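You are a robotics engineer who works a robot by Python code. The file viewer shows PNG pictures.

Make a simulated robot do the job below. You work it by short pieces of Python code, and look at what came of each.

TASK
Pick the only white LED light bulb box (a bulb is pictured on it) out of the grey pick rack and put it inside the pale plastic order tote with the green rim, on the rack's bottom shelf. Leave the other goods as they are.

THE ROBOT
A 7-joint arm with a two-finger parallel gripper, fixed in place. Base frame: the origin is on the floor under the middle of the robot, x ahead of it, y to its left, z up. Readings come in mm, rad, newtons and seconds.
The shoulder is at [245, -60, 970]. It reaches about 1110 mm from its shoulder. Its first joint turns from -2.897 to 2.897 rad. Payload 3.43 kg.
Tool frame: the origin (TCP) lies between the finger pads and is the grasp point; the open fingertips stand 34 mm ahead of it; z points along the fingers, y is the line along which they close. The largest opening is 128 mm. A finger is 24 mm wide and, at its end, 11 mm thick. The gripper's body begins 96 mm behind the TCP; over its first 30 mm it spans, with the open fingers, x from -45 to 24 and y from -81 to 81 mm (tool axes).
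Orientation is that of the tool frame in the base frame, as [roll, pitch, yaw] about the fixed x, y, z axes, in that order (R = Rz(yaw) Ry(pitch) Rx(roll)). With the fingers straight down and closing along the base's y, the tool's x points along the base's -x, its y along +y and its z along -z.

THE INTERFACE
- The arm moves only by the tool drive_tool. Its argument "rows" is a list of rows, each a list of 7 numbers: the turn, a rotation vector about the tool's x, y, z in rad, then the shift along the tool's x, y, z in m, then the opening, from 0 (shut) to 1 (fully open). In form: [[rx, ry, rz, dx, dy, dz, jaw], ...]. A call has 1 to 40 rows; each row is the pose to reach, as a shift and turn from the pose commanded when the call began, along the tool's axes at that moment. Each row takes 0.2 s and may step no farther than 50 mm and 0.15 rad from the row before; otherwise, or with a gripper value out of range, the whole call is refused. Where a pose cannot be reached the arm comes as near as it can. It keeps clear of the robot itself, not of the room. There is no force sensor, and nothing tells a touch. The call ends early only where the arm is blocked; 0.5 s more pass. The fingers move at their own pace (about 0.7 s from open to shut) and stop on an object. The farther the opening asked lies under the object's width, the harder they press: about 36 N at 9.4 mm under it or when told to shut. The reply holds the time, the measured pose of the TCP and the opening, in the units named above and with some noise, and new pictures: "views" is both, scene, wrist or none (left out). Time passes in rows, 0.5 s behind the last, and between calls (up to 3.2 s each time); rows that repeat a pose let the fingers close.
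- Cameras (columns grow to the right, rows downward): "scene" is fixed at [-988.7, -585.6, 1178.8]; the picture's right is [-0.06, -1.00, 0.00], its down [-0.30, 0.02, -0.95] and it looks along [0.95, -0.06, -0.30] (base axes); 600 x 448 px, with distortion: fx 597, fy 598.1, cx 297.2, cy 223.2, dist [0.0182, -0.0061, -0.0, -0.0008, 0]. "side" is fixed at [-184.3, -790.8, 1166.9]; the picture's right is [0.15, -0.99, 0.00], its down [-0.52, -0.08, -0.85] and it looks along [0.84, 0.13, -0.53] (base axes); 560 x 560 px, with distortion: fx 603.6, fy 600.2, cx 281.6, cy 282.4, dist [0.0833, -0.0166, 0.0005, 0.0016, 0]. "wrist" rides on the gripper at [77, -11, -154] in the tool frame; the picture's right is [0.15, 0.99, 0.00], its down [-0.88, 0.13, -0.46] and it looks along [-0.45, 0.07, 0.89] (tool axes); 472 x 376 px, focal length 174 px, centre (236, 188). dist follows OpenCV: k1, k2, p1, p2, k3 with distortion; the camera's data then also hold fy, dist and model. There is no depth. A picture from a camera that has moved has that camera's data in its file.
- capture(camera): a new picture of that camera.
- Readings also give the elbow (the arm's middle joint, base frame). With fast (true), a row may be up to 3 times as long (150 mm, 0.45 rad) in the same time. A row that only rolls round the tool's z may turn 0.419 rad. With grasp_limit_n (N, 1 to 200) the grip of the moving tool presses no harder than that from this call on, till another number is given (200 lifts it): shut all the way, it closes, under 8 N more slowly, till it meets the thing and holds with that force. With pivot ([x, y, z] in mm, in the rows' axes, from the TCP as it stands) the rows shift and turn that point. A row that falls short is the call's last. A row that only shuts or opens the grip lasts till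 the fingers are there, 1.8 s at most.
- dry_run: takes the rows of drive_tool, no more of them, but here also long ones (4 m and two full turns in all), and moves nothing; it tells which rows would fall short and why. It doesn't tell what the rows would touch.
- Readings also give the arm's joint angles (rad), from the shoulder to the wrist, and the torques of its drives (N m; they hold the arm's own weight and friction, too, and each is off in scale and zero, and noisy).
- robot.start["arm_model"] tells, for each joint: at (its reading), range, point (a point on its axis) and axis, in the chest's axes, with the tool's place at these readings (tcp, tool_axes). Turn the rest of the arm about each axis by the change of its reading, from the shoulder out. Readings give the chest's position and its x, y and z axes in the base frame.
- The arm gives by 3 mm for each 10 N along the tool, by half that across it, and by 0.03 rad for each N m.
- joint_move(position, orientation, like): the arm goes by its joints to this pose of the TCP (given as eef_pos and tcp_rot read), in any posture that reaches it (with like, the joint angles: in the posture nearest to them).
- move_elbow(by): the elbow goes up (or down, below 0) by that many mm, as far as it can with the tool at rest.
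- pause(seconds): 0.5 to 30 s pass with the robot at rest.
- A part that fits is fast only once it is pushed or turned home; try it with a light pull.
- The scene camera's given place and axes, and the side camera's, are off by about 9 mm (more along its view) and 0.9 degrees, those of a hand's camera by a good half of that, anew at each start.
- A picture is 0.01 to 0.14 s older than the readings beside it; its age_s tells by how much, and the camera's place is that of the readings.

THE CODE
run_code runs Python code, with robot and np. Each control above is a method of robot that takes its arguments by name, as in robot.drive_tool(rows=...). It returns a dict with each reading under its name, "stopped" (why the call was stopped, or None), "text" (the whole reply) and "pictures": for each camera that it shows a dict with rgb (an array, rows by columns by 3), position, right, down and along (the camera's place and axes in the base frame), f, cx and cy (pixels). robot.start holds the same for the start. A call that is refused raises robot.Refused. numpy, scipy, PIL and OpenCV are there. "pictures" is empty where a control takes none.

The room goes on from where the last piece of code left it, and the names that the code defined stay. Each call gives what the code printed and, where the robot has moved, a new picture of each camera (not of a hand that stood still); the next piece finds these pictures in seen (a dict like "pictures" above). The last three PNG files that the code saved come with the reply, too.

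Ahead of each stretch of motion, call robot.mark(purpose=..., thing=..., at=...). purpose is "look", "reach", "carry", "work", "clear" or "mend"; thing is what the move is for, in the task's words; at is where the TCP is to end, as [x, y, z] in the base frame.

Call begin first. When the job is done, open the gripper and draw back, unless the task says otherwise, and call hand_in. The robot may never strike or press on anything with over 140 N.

Request:
begin()

```text
The code runs in /workdir/runs/start0.
time_s: 0.0
eef_pos: [301.6, -573.9, 1059.9]
tcp_rot: [-3.141, -0.001, -3.14]
finger_gap: 128.0
joint angles: [1.349, 0.18, -0.195, 1.738, -0.136, 1.223, -1.412]
joint torques: [-0.74, -23.13, -1.52, -7.73, -0.13, -0.19, -0.03]
elbow: [264.3, -179.4, 1411.1]
chest position: [258.6, -0.1, 966.9]
chest axes: [[0.9999, 0.0001, -0.0136], [-0.0001, 1.0, 0.0001], [0.0136, -0.0001, 0.9999]]
at 0 s; pictures: scene, wrist, side
```

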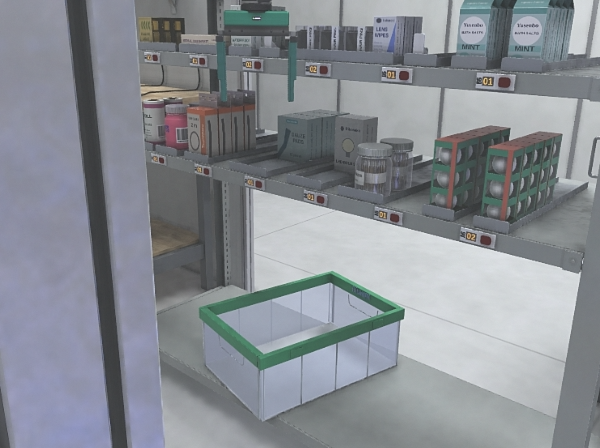

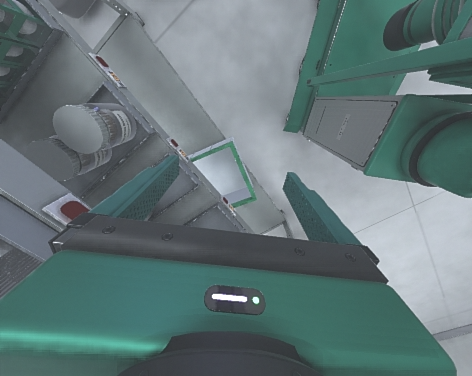

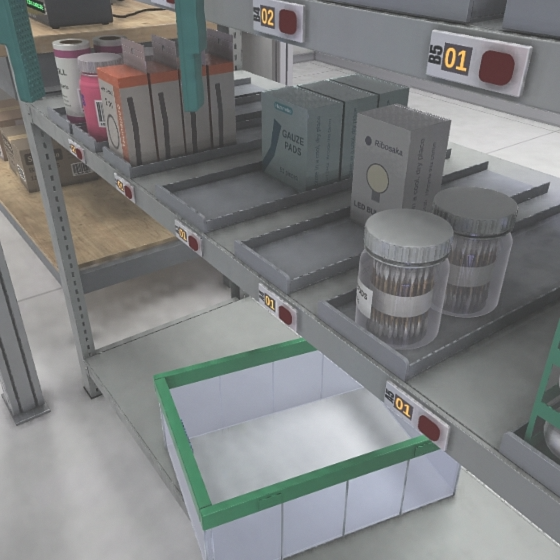

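```python
import cv2, json
from PIL import Image
s=robot.start
for k,v in s.items():
    if k!='pictures': print(k, v)
for k,p in s['pictures'].items():
    print(k,{a:b for a,b in p.items() if a!='rgb'})
    im=Image.fromarray(p['rgb']); im.resize((im.width*3,im.height*3),Image.LANCZOS).save(f'{k}0.png')
```

```text
stopped None
text time_s: 0.0
eef_pos: [301.6, -573.9, 1059.9]
tcp_rot: [-3.141, -0.001, -3.14]
finger_gap: 128.0
joint angles: [1.349, 0.18, -0.195, 1.738, -0.136, 1.223, -1.412]
joint torques: [-0.74, -23.13, -1.52, -7.73, -0.13, -0.19, -0.03]
elbow: [264.3, -179.4, 1411.1]
chest position: [258.6, -0.1, 966.9]
chest axes: [[0.9999, 0.0001, -0.0136], [-0.0001, 1.0, 0.0001], [0.0136, -0.0001, 0.9999]]
time_s 0.0
eef_pos [301.6, -573.9, 1059.9]
tcp_rot [-3.141, -0.001, -3.14]
finger_gap 128.0
joint angles [1.349, 0.18, -0.195, 1.738, -0.136, 1.223, -1.412]
joint torques [-0.74, -23.13, -1.52, -7.73, -0.13, -0.19, -0.03]
elbow [264.3, -179.4, 1411.1]
chest position [258.6, -0.1, 966.9]
chest axes [[0.9999, 0.0001, -0.0136], [-0.0001, 1.0, 0.0001], [0.0136, -0.0001, 0.9999]]
arm_model {'at': [1.34827, 0.17925, -0.1953, 1.73782, -0.13648, 1.22365, -1.41232], 'range': [[-2.86234, 2.86234], [-1.46608, 2.05949], [-2.56563, 2.56563], [0.03491, 2.56563], [-1.46608, 1.46608], [-2.00713, 2.00713], [-3.00197, 3.00197]], 'point': [[-11.2, -60.0, -146.5], [-13.3, -59.9, 3.5], [-9.7, -83.7, 138.1], [-0.4, -179.9, 444.9], [7.7, -493.2, 377.2], [21.2, -573.3, 348.3], [23.0, -573.4, 278.3]], 'axis': [[0.0136, -0.0001, -0.9999], [0.9753, 0.2206, 0.0133], [0.0259, -0.1738, 0.9844], [0.9993, 0.0302, -0.021], [-0.0299, 0.335, -0.9417], [0.9871, 0.1581, 0.0249], [0.0254, -0.001, -0.9997]], 'slides': [False, False, False, False, False, False, False], 'tcp': [27.6, -573.6, 97.4], 'tool_axes':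 [[-0.9997, -0.0003, -0.0254], [-0.0003, 1.0, -0.001], [0.0254, -0.001, -0.9997]]}
scene {'position': array([-988.7, -585.6, 1178.8]), 'right': array([-0.0623, -0.9981,  0.    ]), 'down': array([-0.3025,  0.0189, -0.953 ]), 'along': array([ 0.9511, -0.0594, -0.3031]), 'f': 597.0, 'cx': 297.2, 'cy': 223.2, 'fy': 598.1, 'dist': array([ 0.0182, -0.0061, -0.    , -0.0008,  0.    ]), 'model': 'radial', 'age_s': 0.1}
wrist {'position': array([ 223.3, -585.3, 1212.6]), 'right': array([-1.460e-01,  9.893e-01, -3.000e-04]), 'down': array([0.8808, 0.1301, 0.4552]), 'along': array([ 0.4503,  0.0663, -0.8904]), 'f': 173.6, 'cx': 236.0, 'cy': 188.0, 'age_s': 0.11}
side {'position': array([-184.3, -790.8, 1166.9]), 'right': array([ 0.1541, -0.9881,  0.    ]), 'down': array([-0.5238, -0.0817, -0.8479]), 'along': array([ 0.8378,  0.1307, -0.5302]), 'f': 603.6, 'cx': 281.6, 'cy': 282.4, 'fy': 600.2, 'dist': array([ 0.0833, -0.0166,  0.0005,  0.0016,  0.    ]), 'model': 'radial', 'age_s': 0.097}
at 0 s; pictures: scene0.png, wrist0.png, side0.png
```

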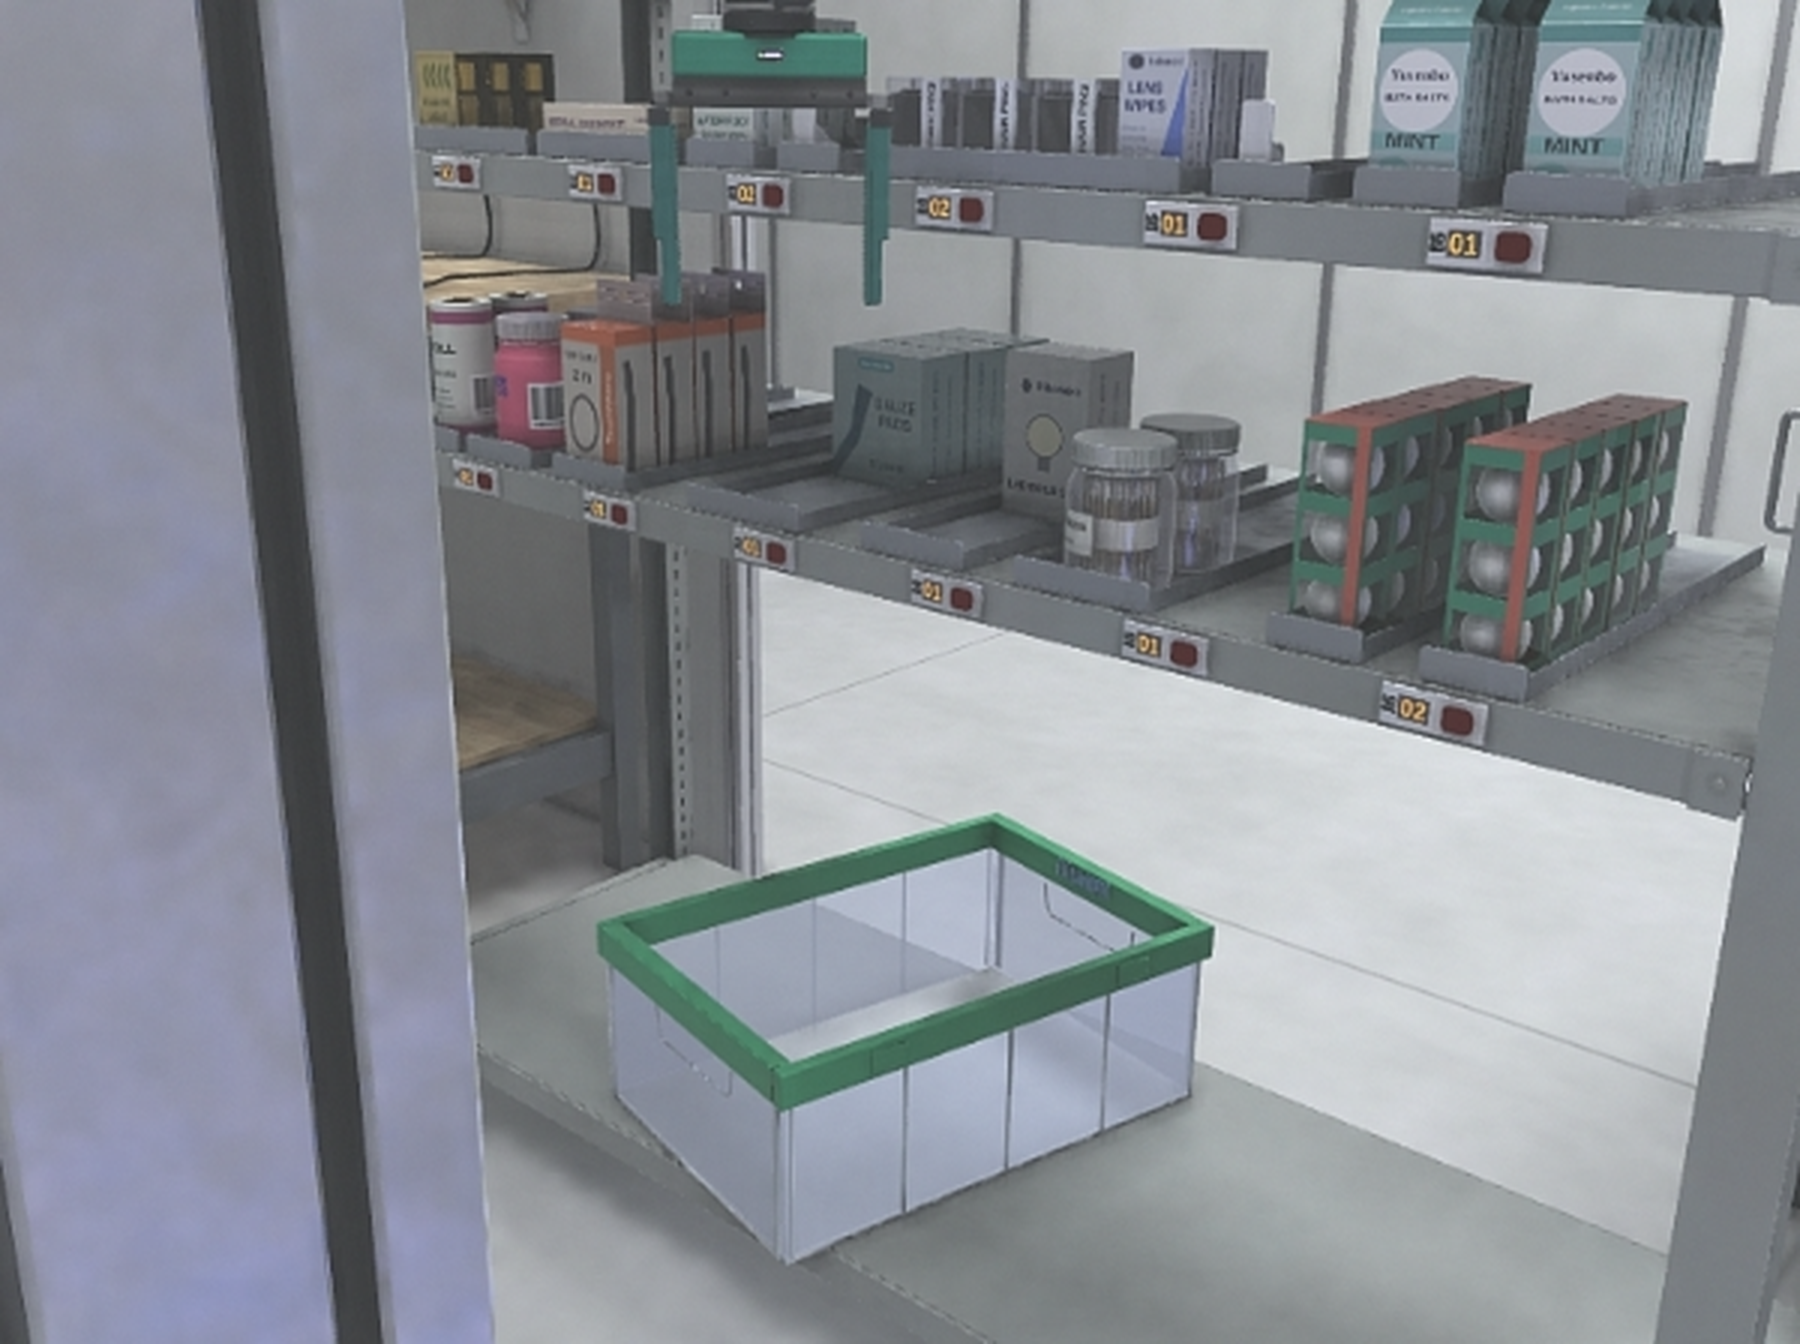

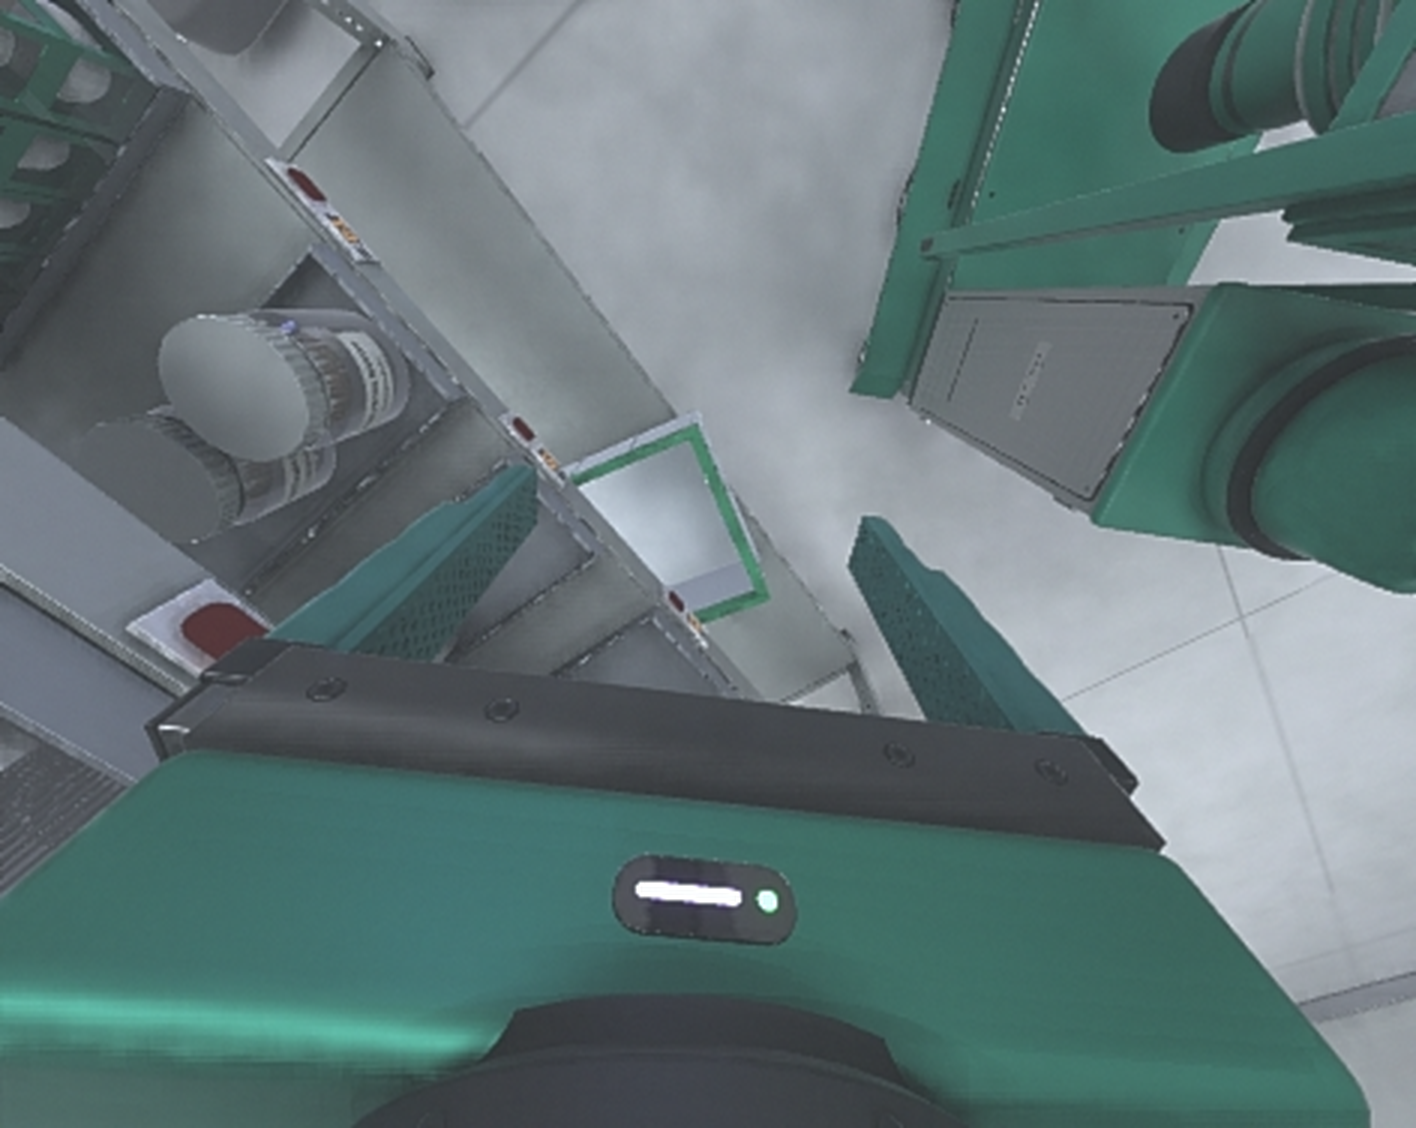

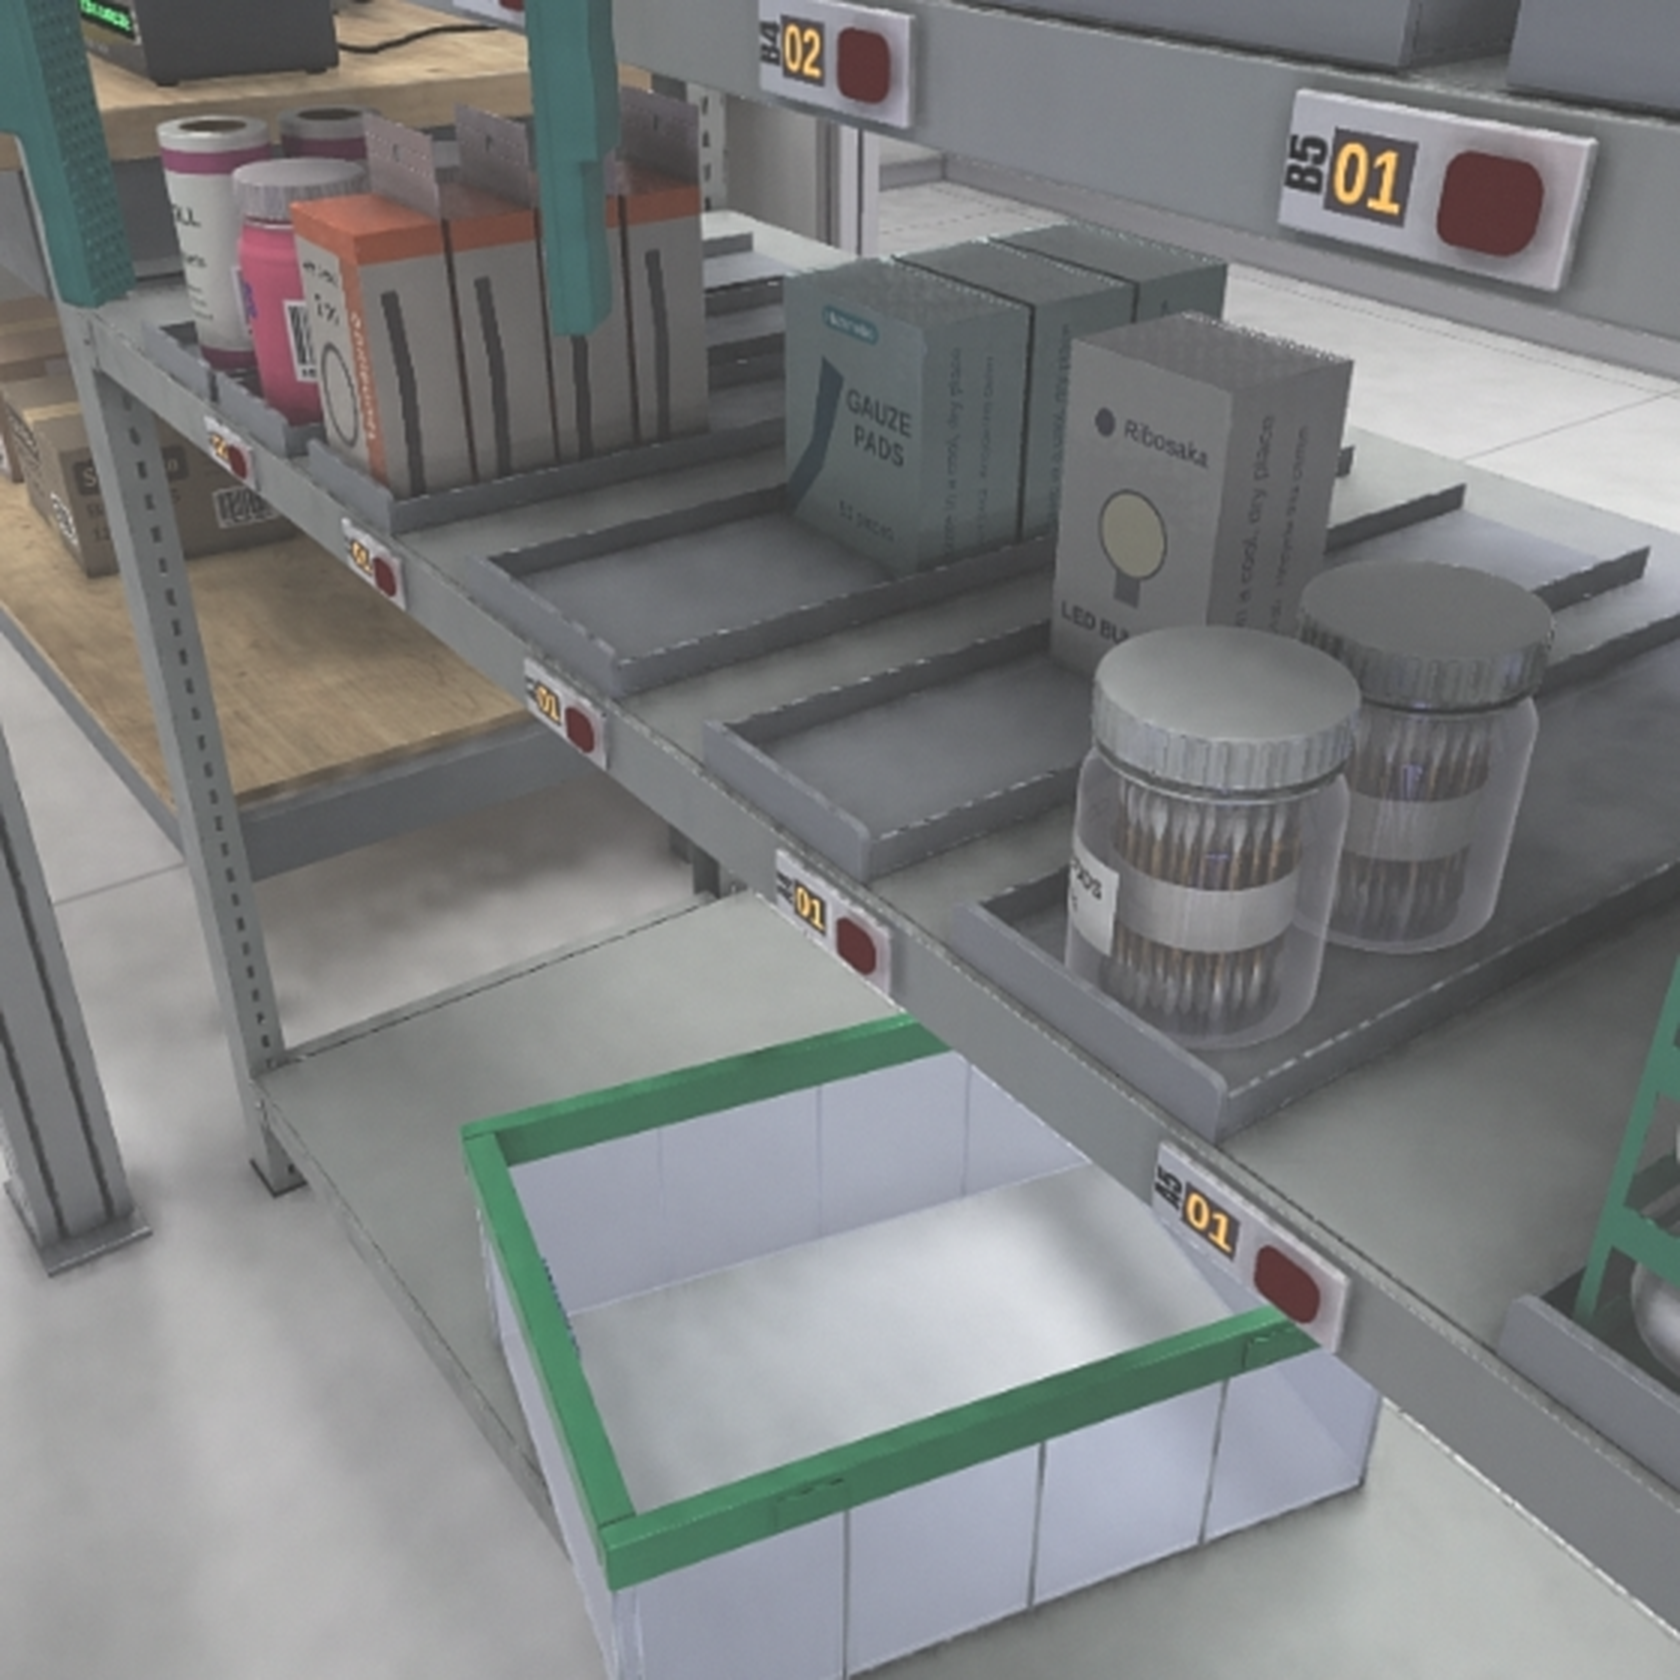

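```python
def avg(cam,n=8):
    ims=[];P=None
    for i in range(n):
        r=robot.capture(camera=cam); P=r['pictures'][cam]; ims.append(P['rgb'].astype(float))
    P=dict(P); P['rgb']=np.clip(np.mean(ims,0),0,255).astype(np.uint8); return P
C0={c:avg(c) for c in ['scene','side','wrist']}
from PIL import ImageDraw
def zoom(P,x0,y0,x1,y1,name,sc=8,pts=(),gain=1.0,step=10,lines=()):
    im=Image.fromarray(np.clip(P['rgb'][y0:y1,x0:x1].astype(float)*gain,0,255).astype(np.uint8)).resize(((x1-x0)*sc,(y1-y0)*sc),Image.BICUBIC)
    d=ImageDraw.Draw(im)
    for x in range((x0//step+1)*step,x1,step):
        X=(x-x0+.5)*sc; d.line([X,0,X,8],fill=(255,255,0)); d.text((X+2,8),str(x),fill=(255,255,0))
    for y in range((y0//step+1)*step,y1,step):
        Y=(y-y0+.5)*sc; d.line([0,Y,8,Y],fill=(255,255,0)); d.text((10,Y-5),str(y),fill=(255,255,0))
    for p in pts:
        X=(p[0]-x0+.5)*sc;Y=(p[1]-y0+.5)*sc; d.ellipse([X-3,Y-3,X+3,Y+3],outline=(255,0,0))
    for a,b in lines:
        d.line([(a[0]-x0+.5)*sc,(a[1]-y0+.5)*sc,(b[0]-x0+.5)*sc,(b[1]-y0+.5)*sc],fill=(255,0,0))
    im.save(name)
zoom(C0['scene'],260,90,430,230,'a.png',sc=9,gain=1.4)
zoom(C0['side'],220,60,540,400,'b.png',sc=5,gain=1.4)
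zoom(C0['wrist'],0,0,300,260,'c.png',sc=5,gain=1.3)
```

```text
at 0 s; pictures: a.png, b.png, c.png
```

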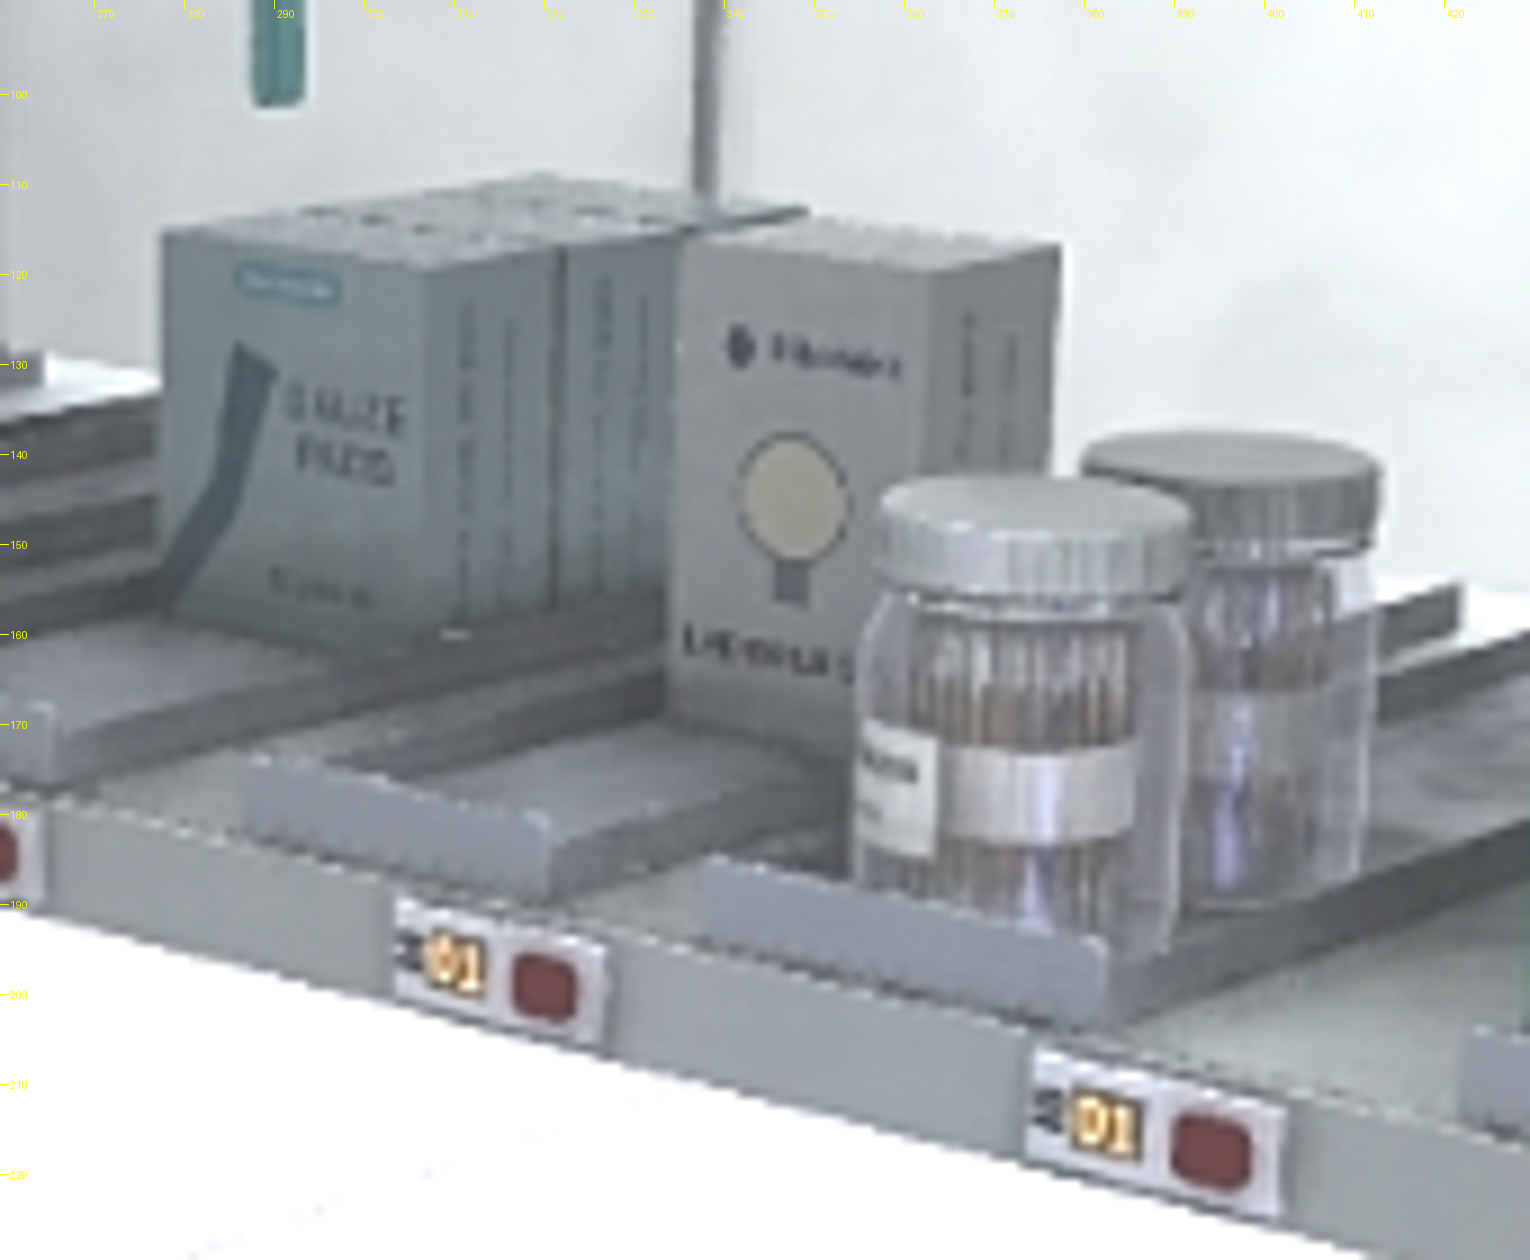

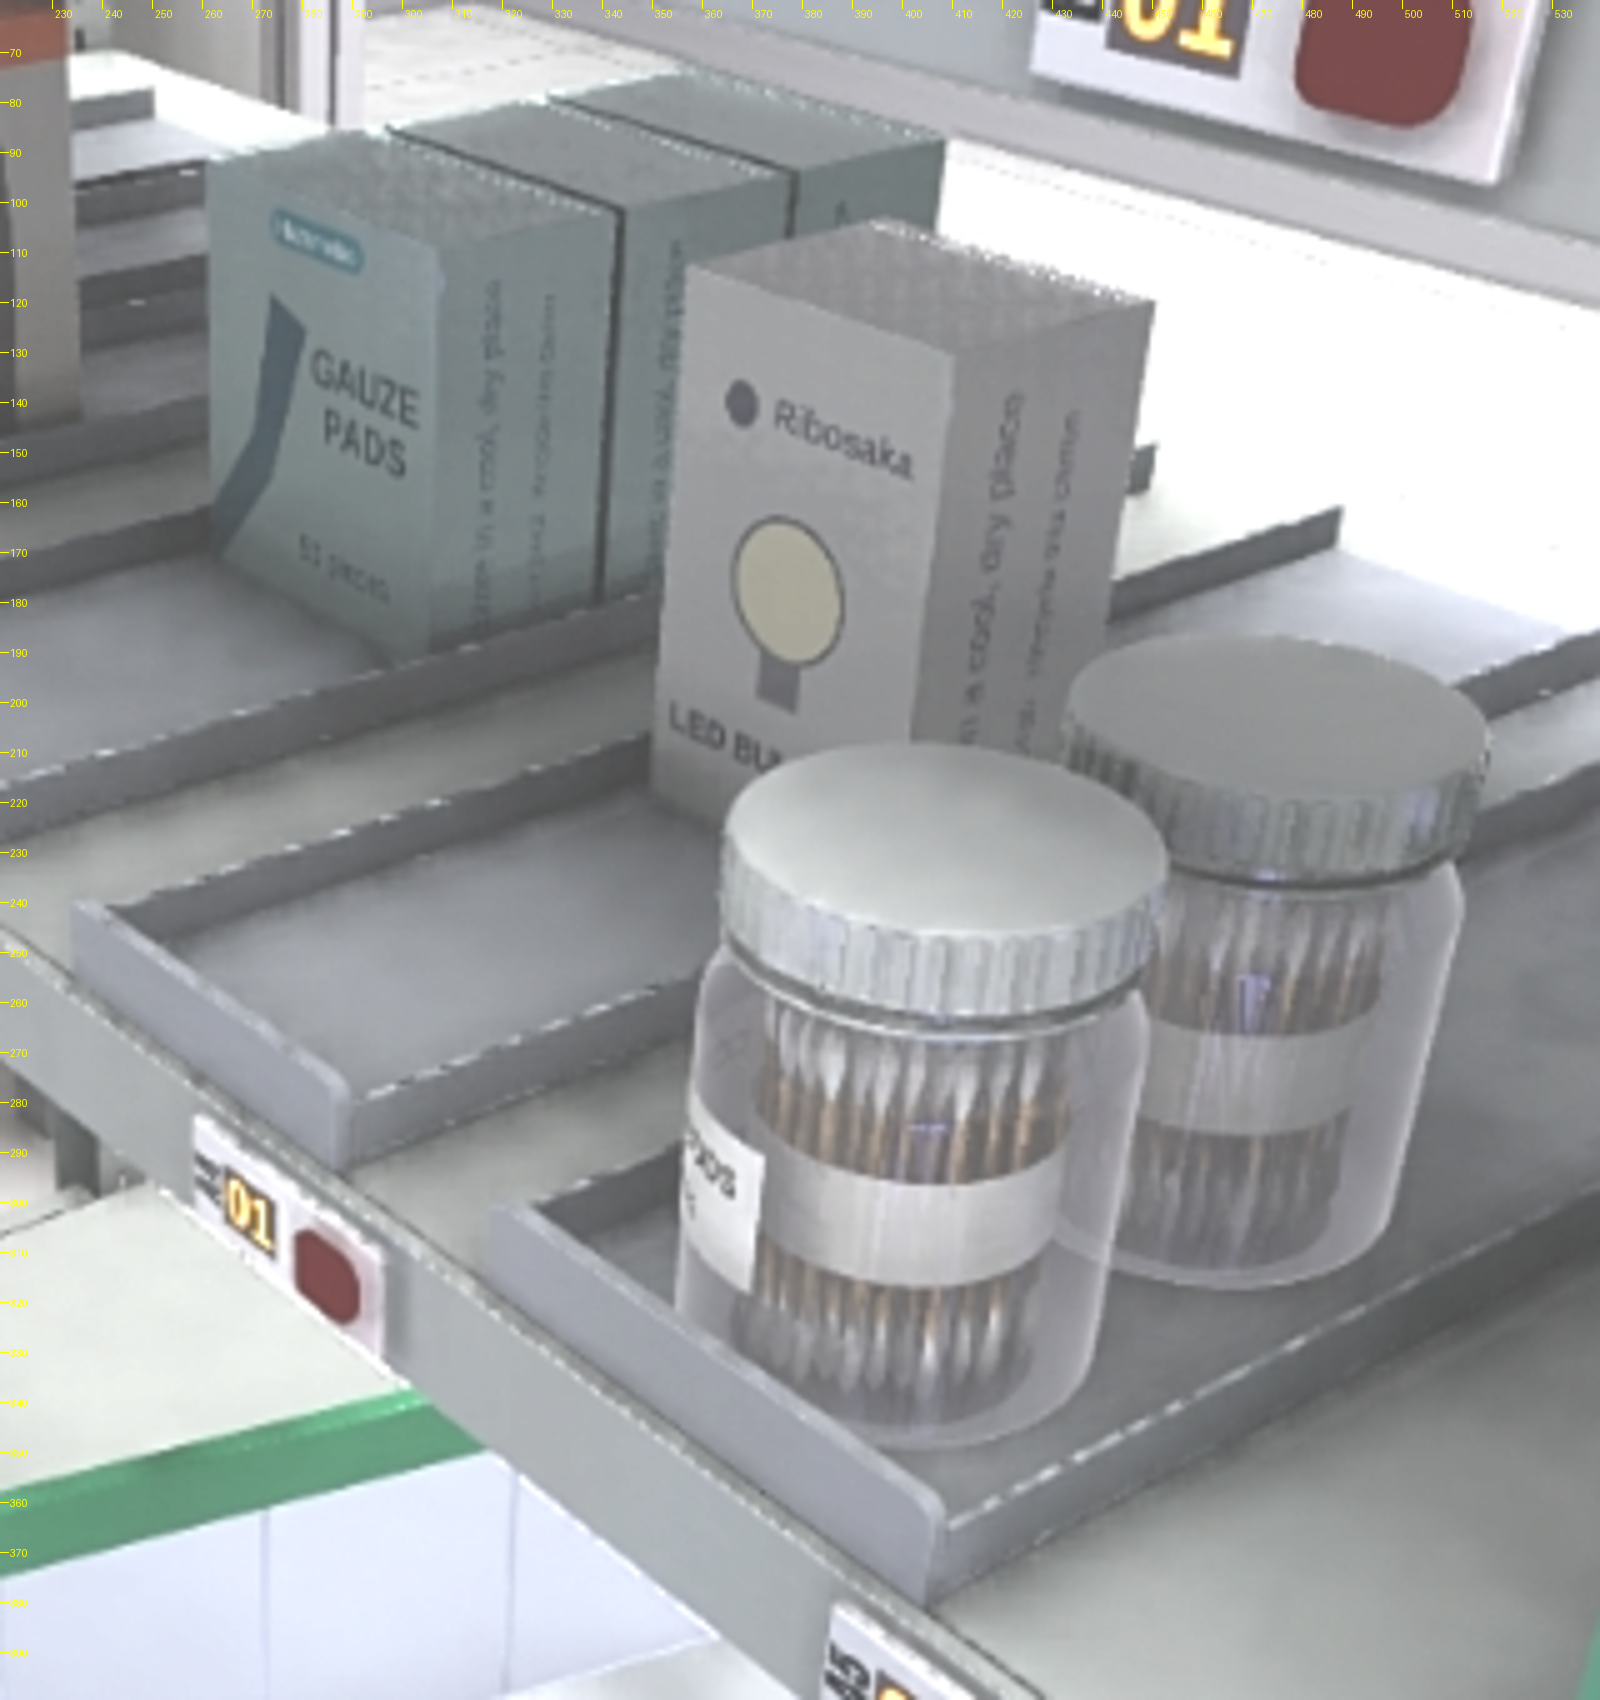

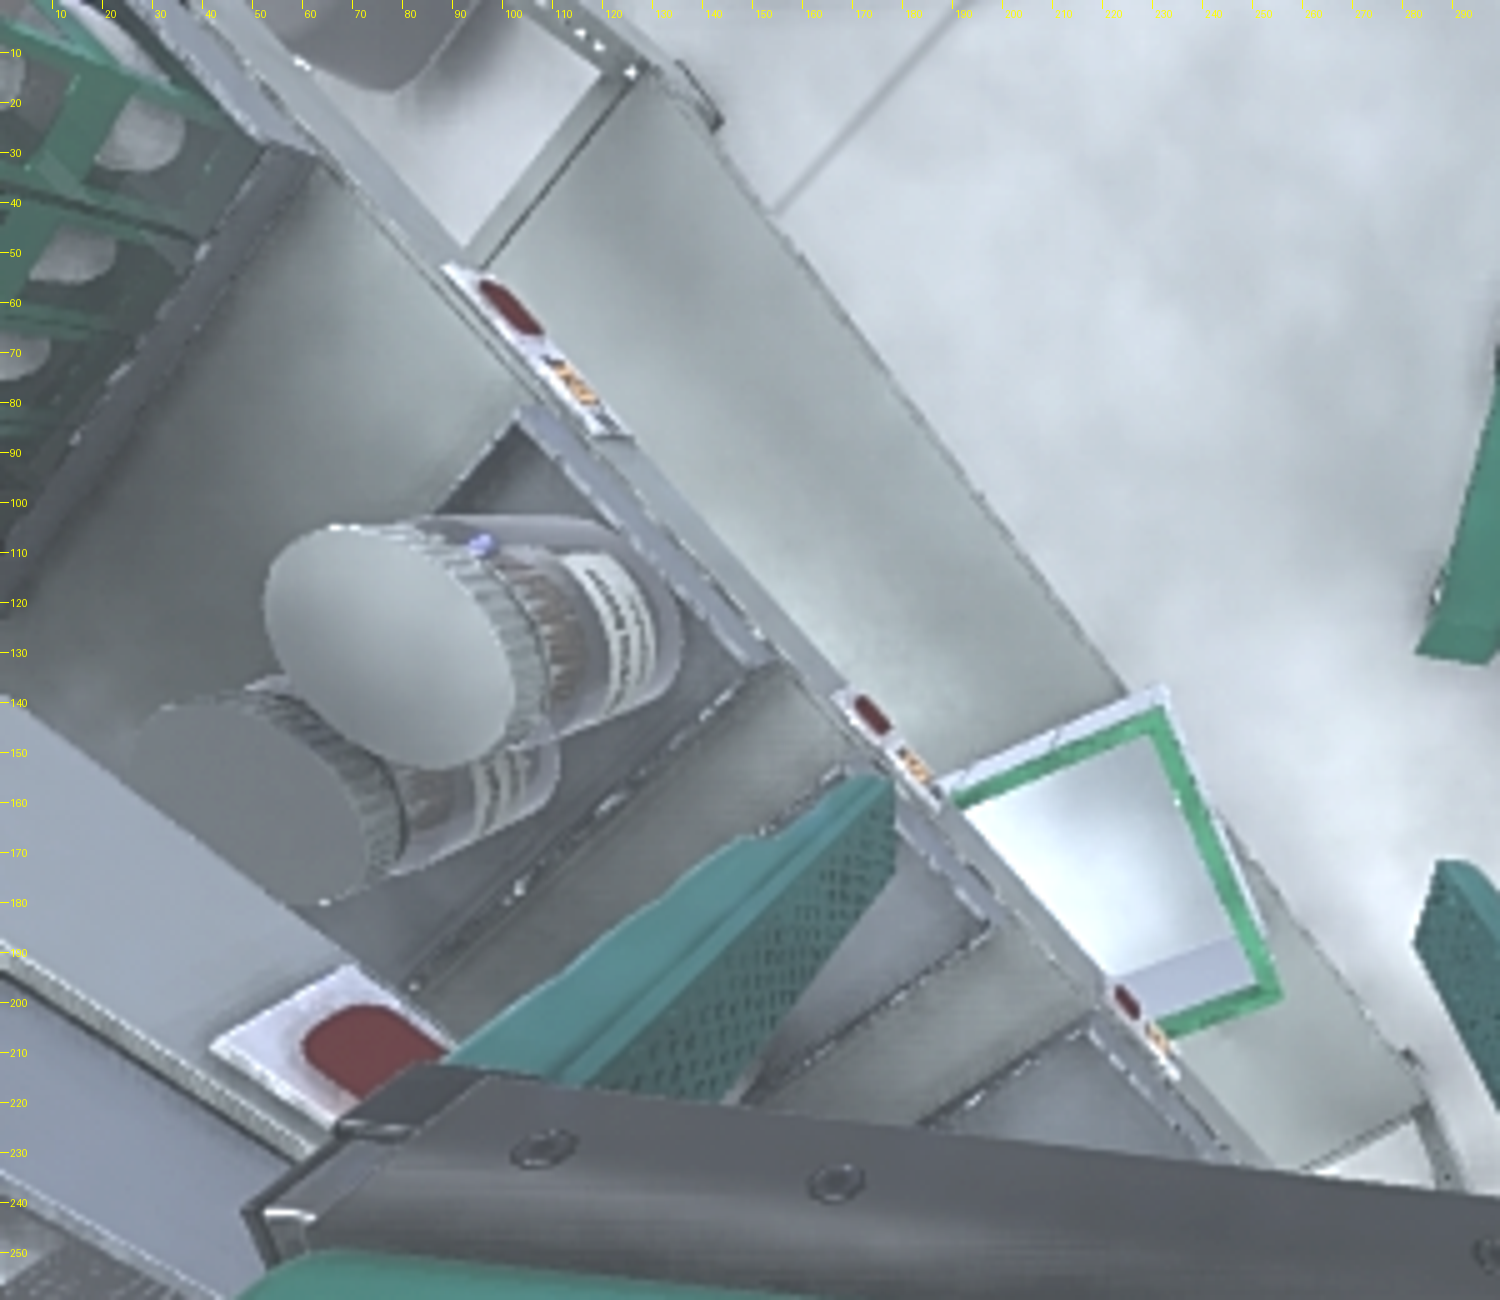

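```python
zoom(C0['scene'],130,0,350,200,'a.png',sc=8,gain=1.3)
zoom(C0['scene'],180,250,420,440,'b.png',sc=7,gain=1.2)
zoom(C0['side'],0,0,320,260,'c.png',sc=5,gain=1.3)
```

```text
at 0 s; pictures: a.png, b.png, c.png
```

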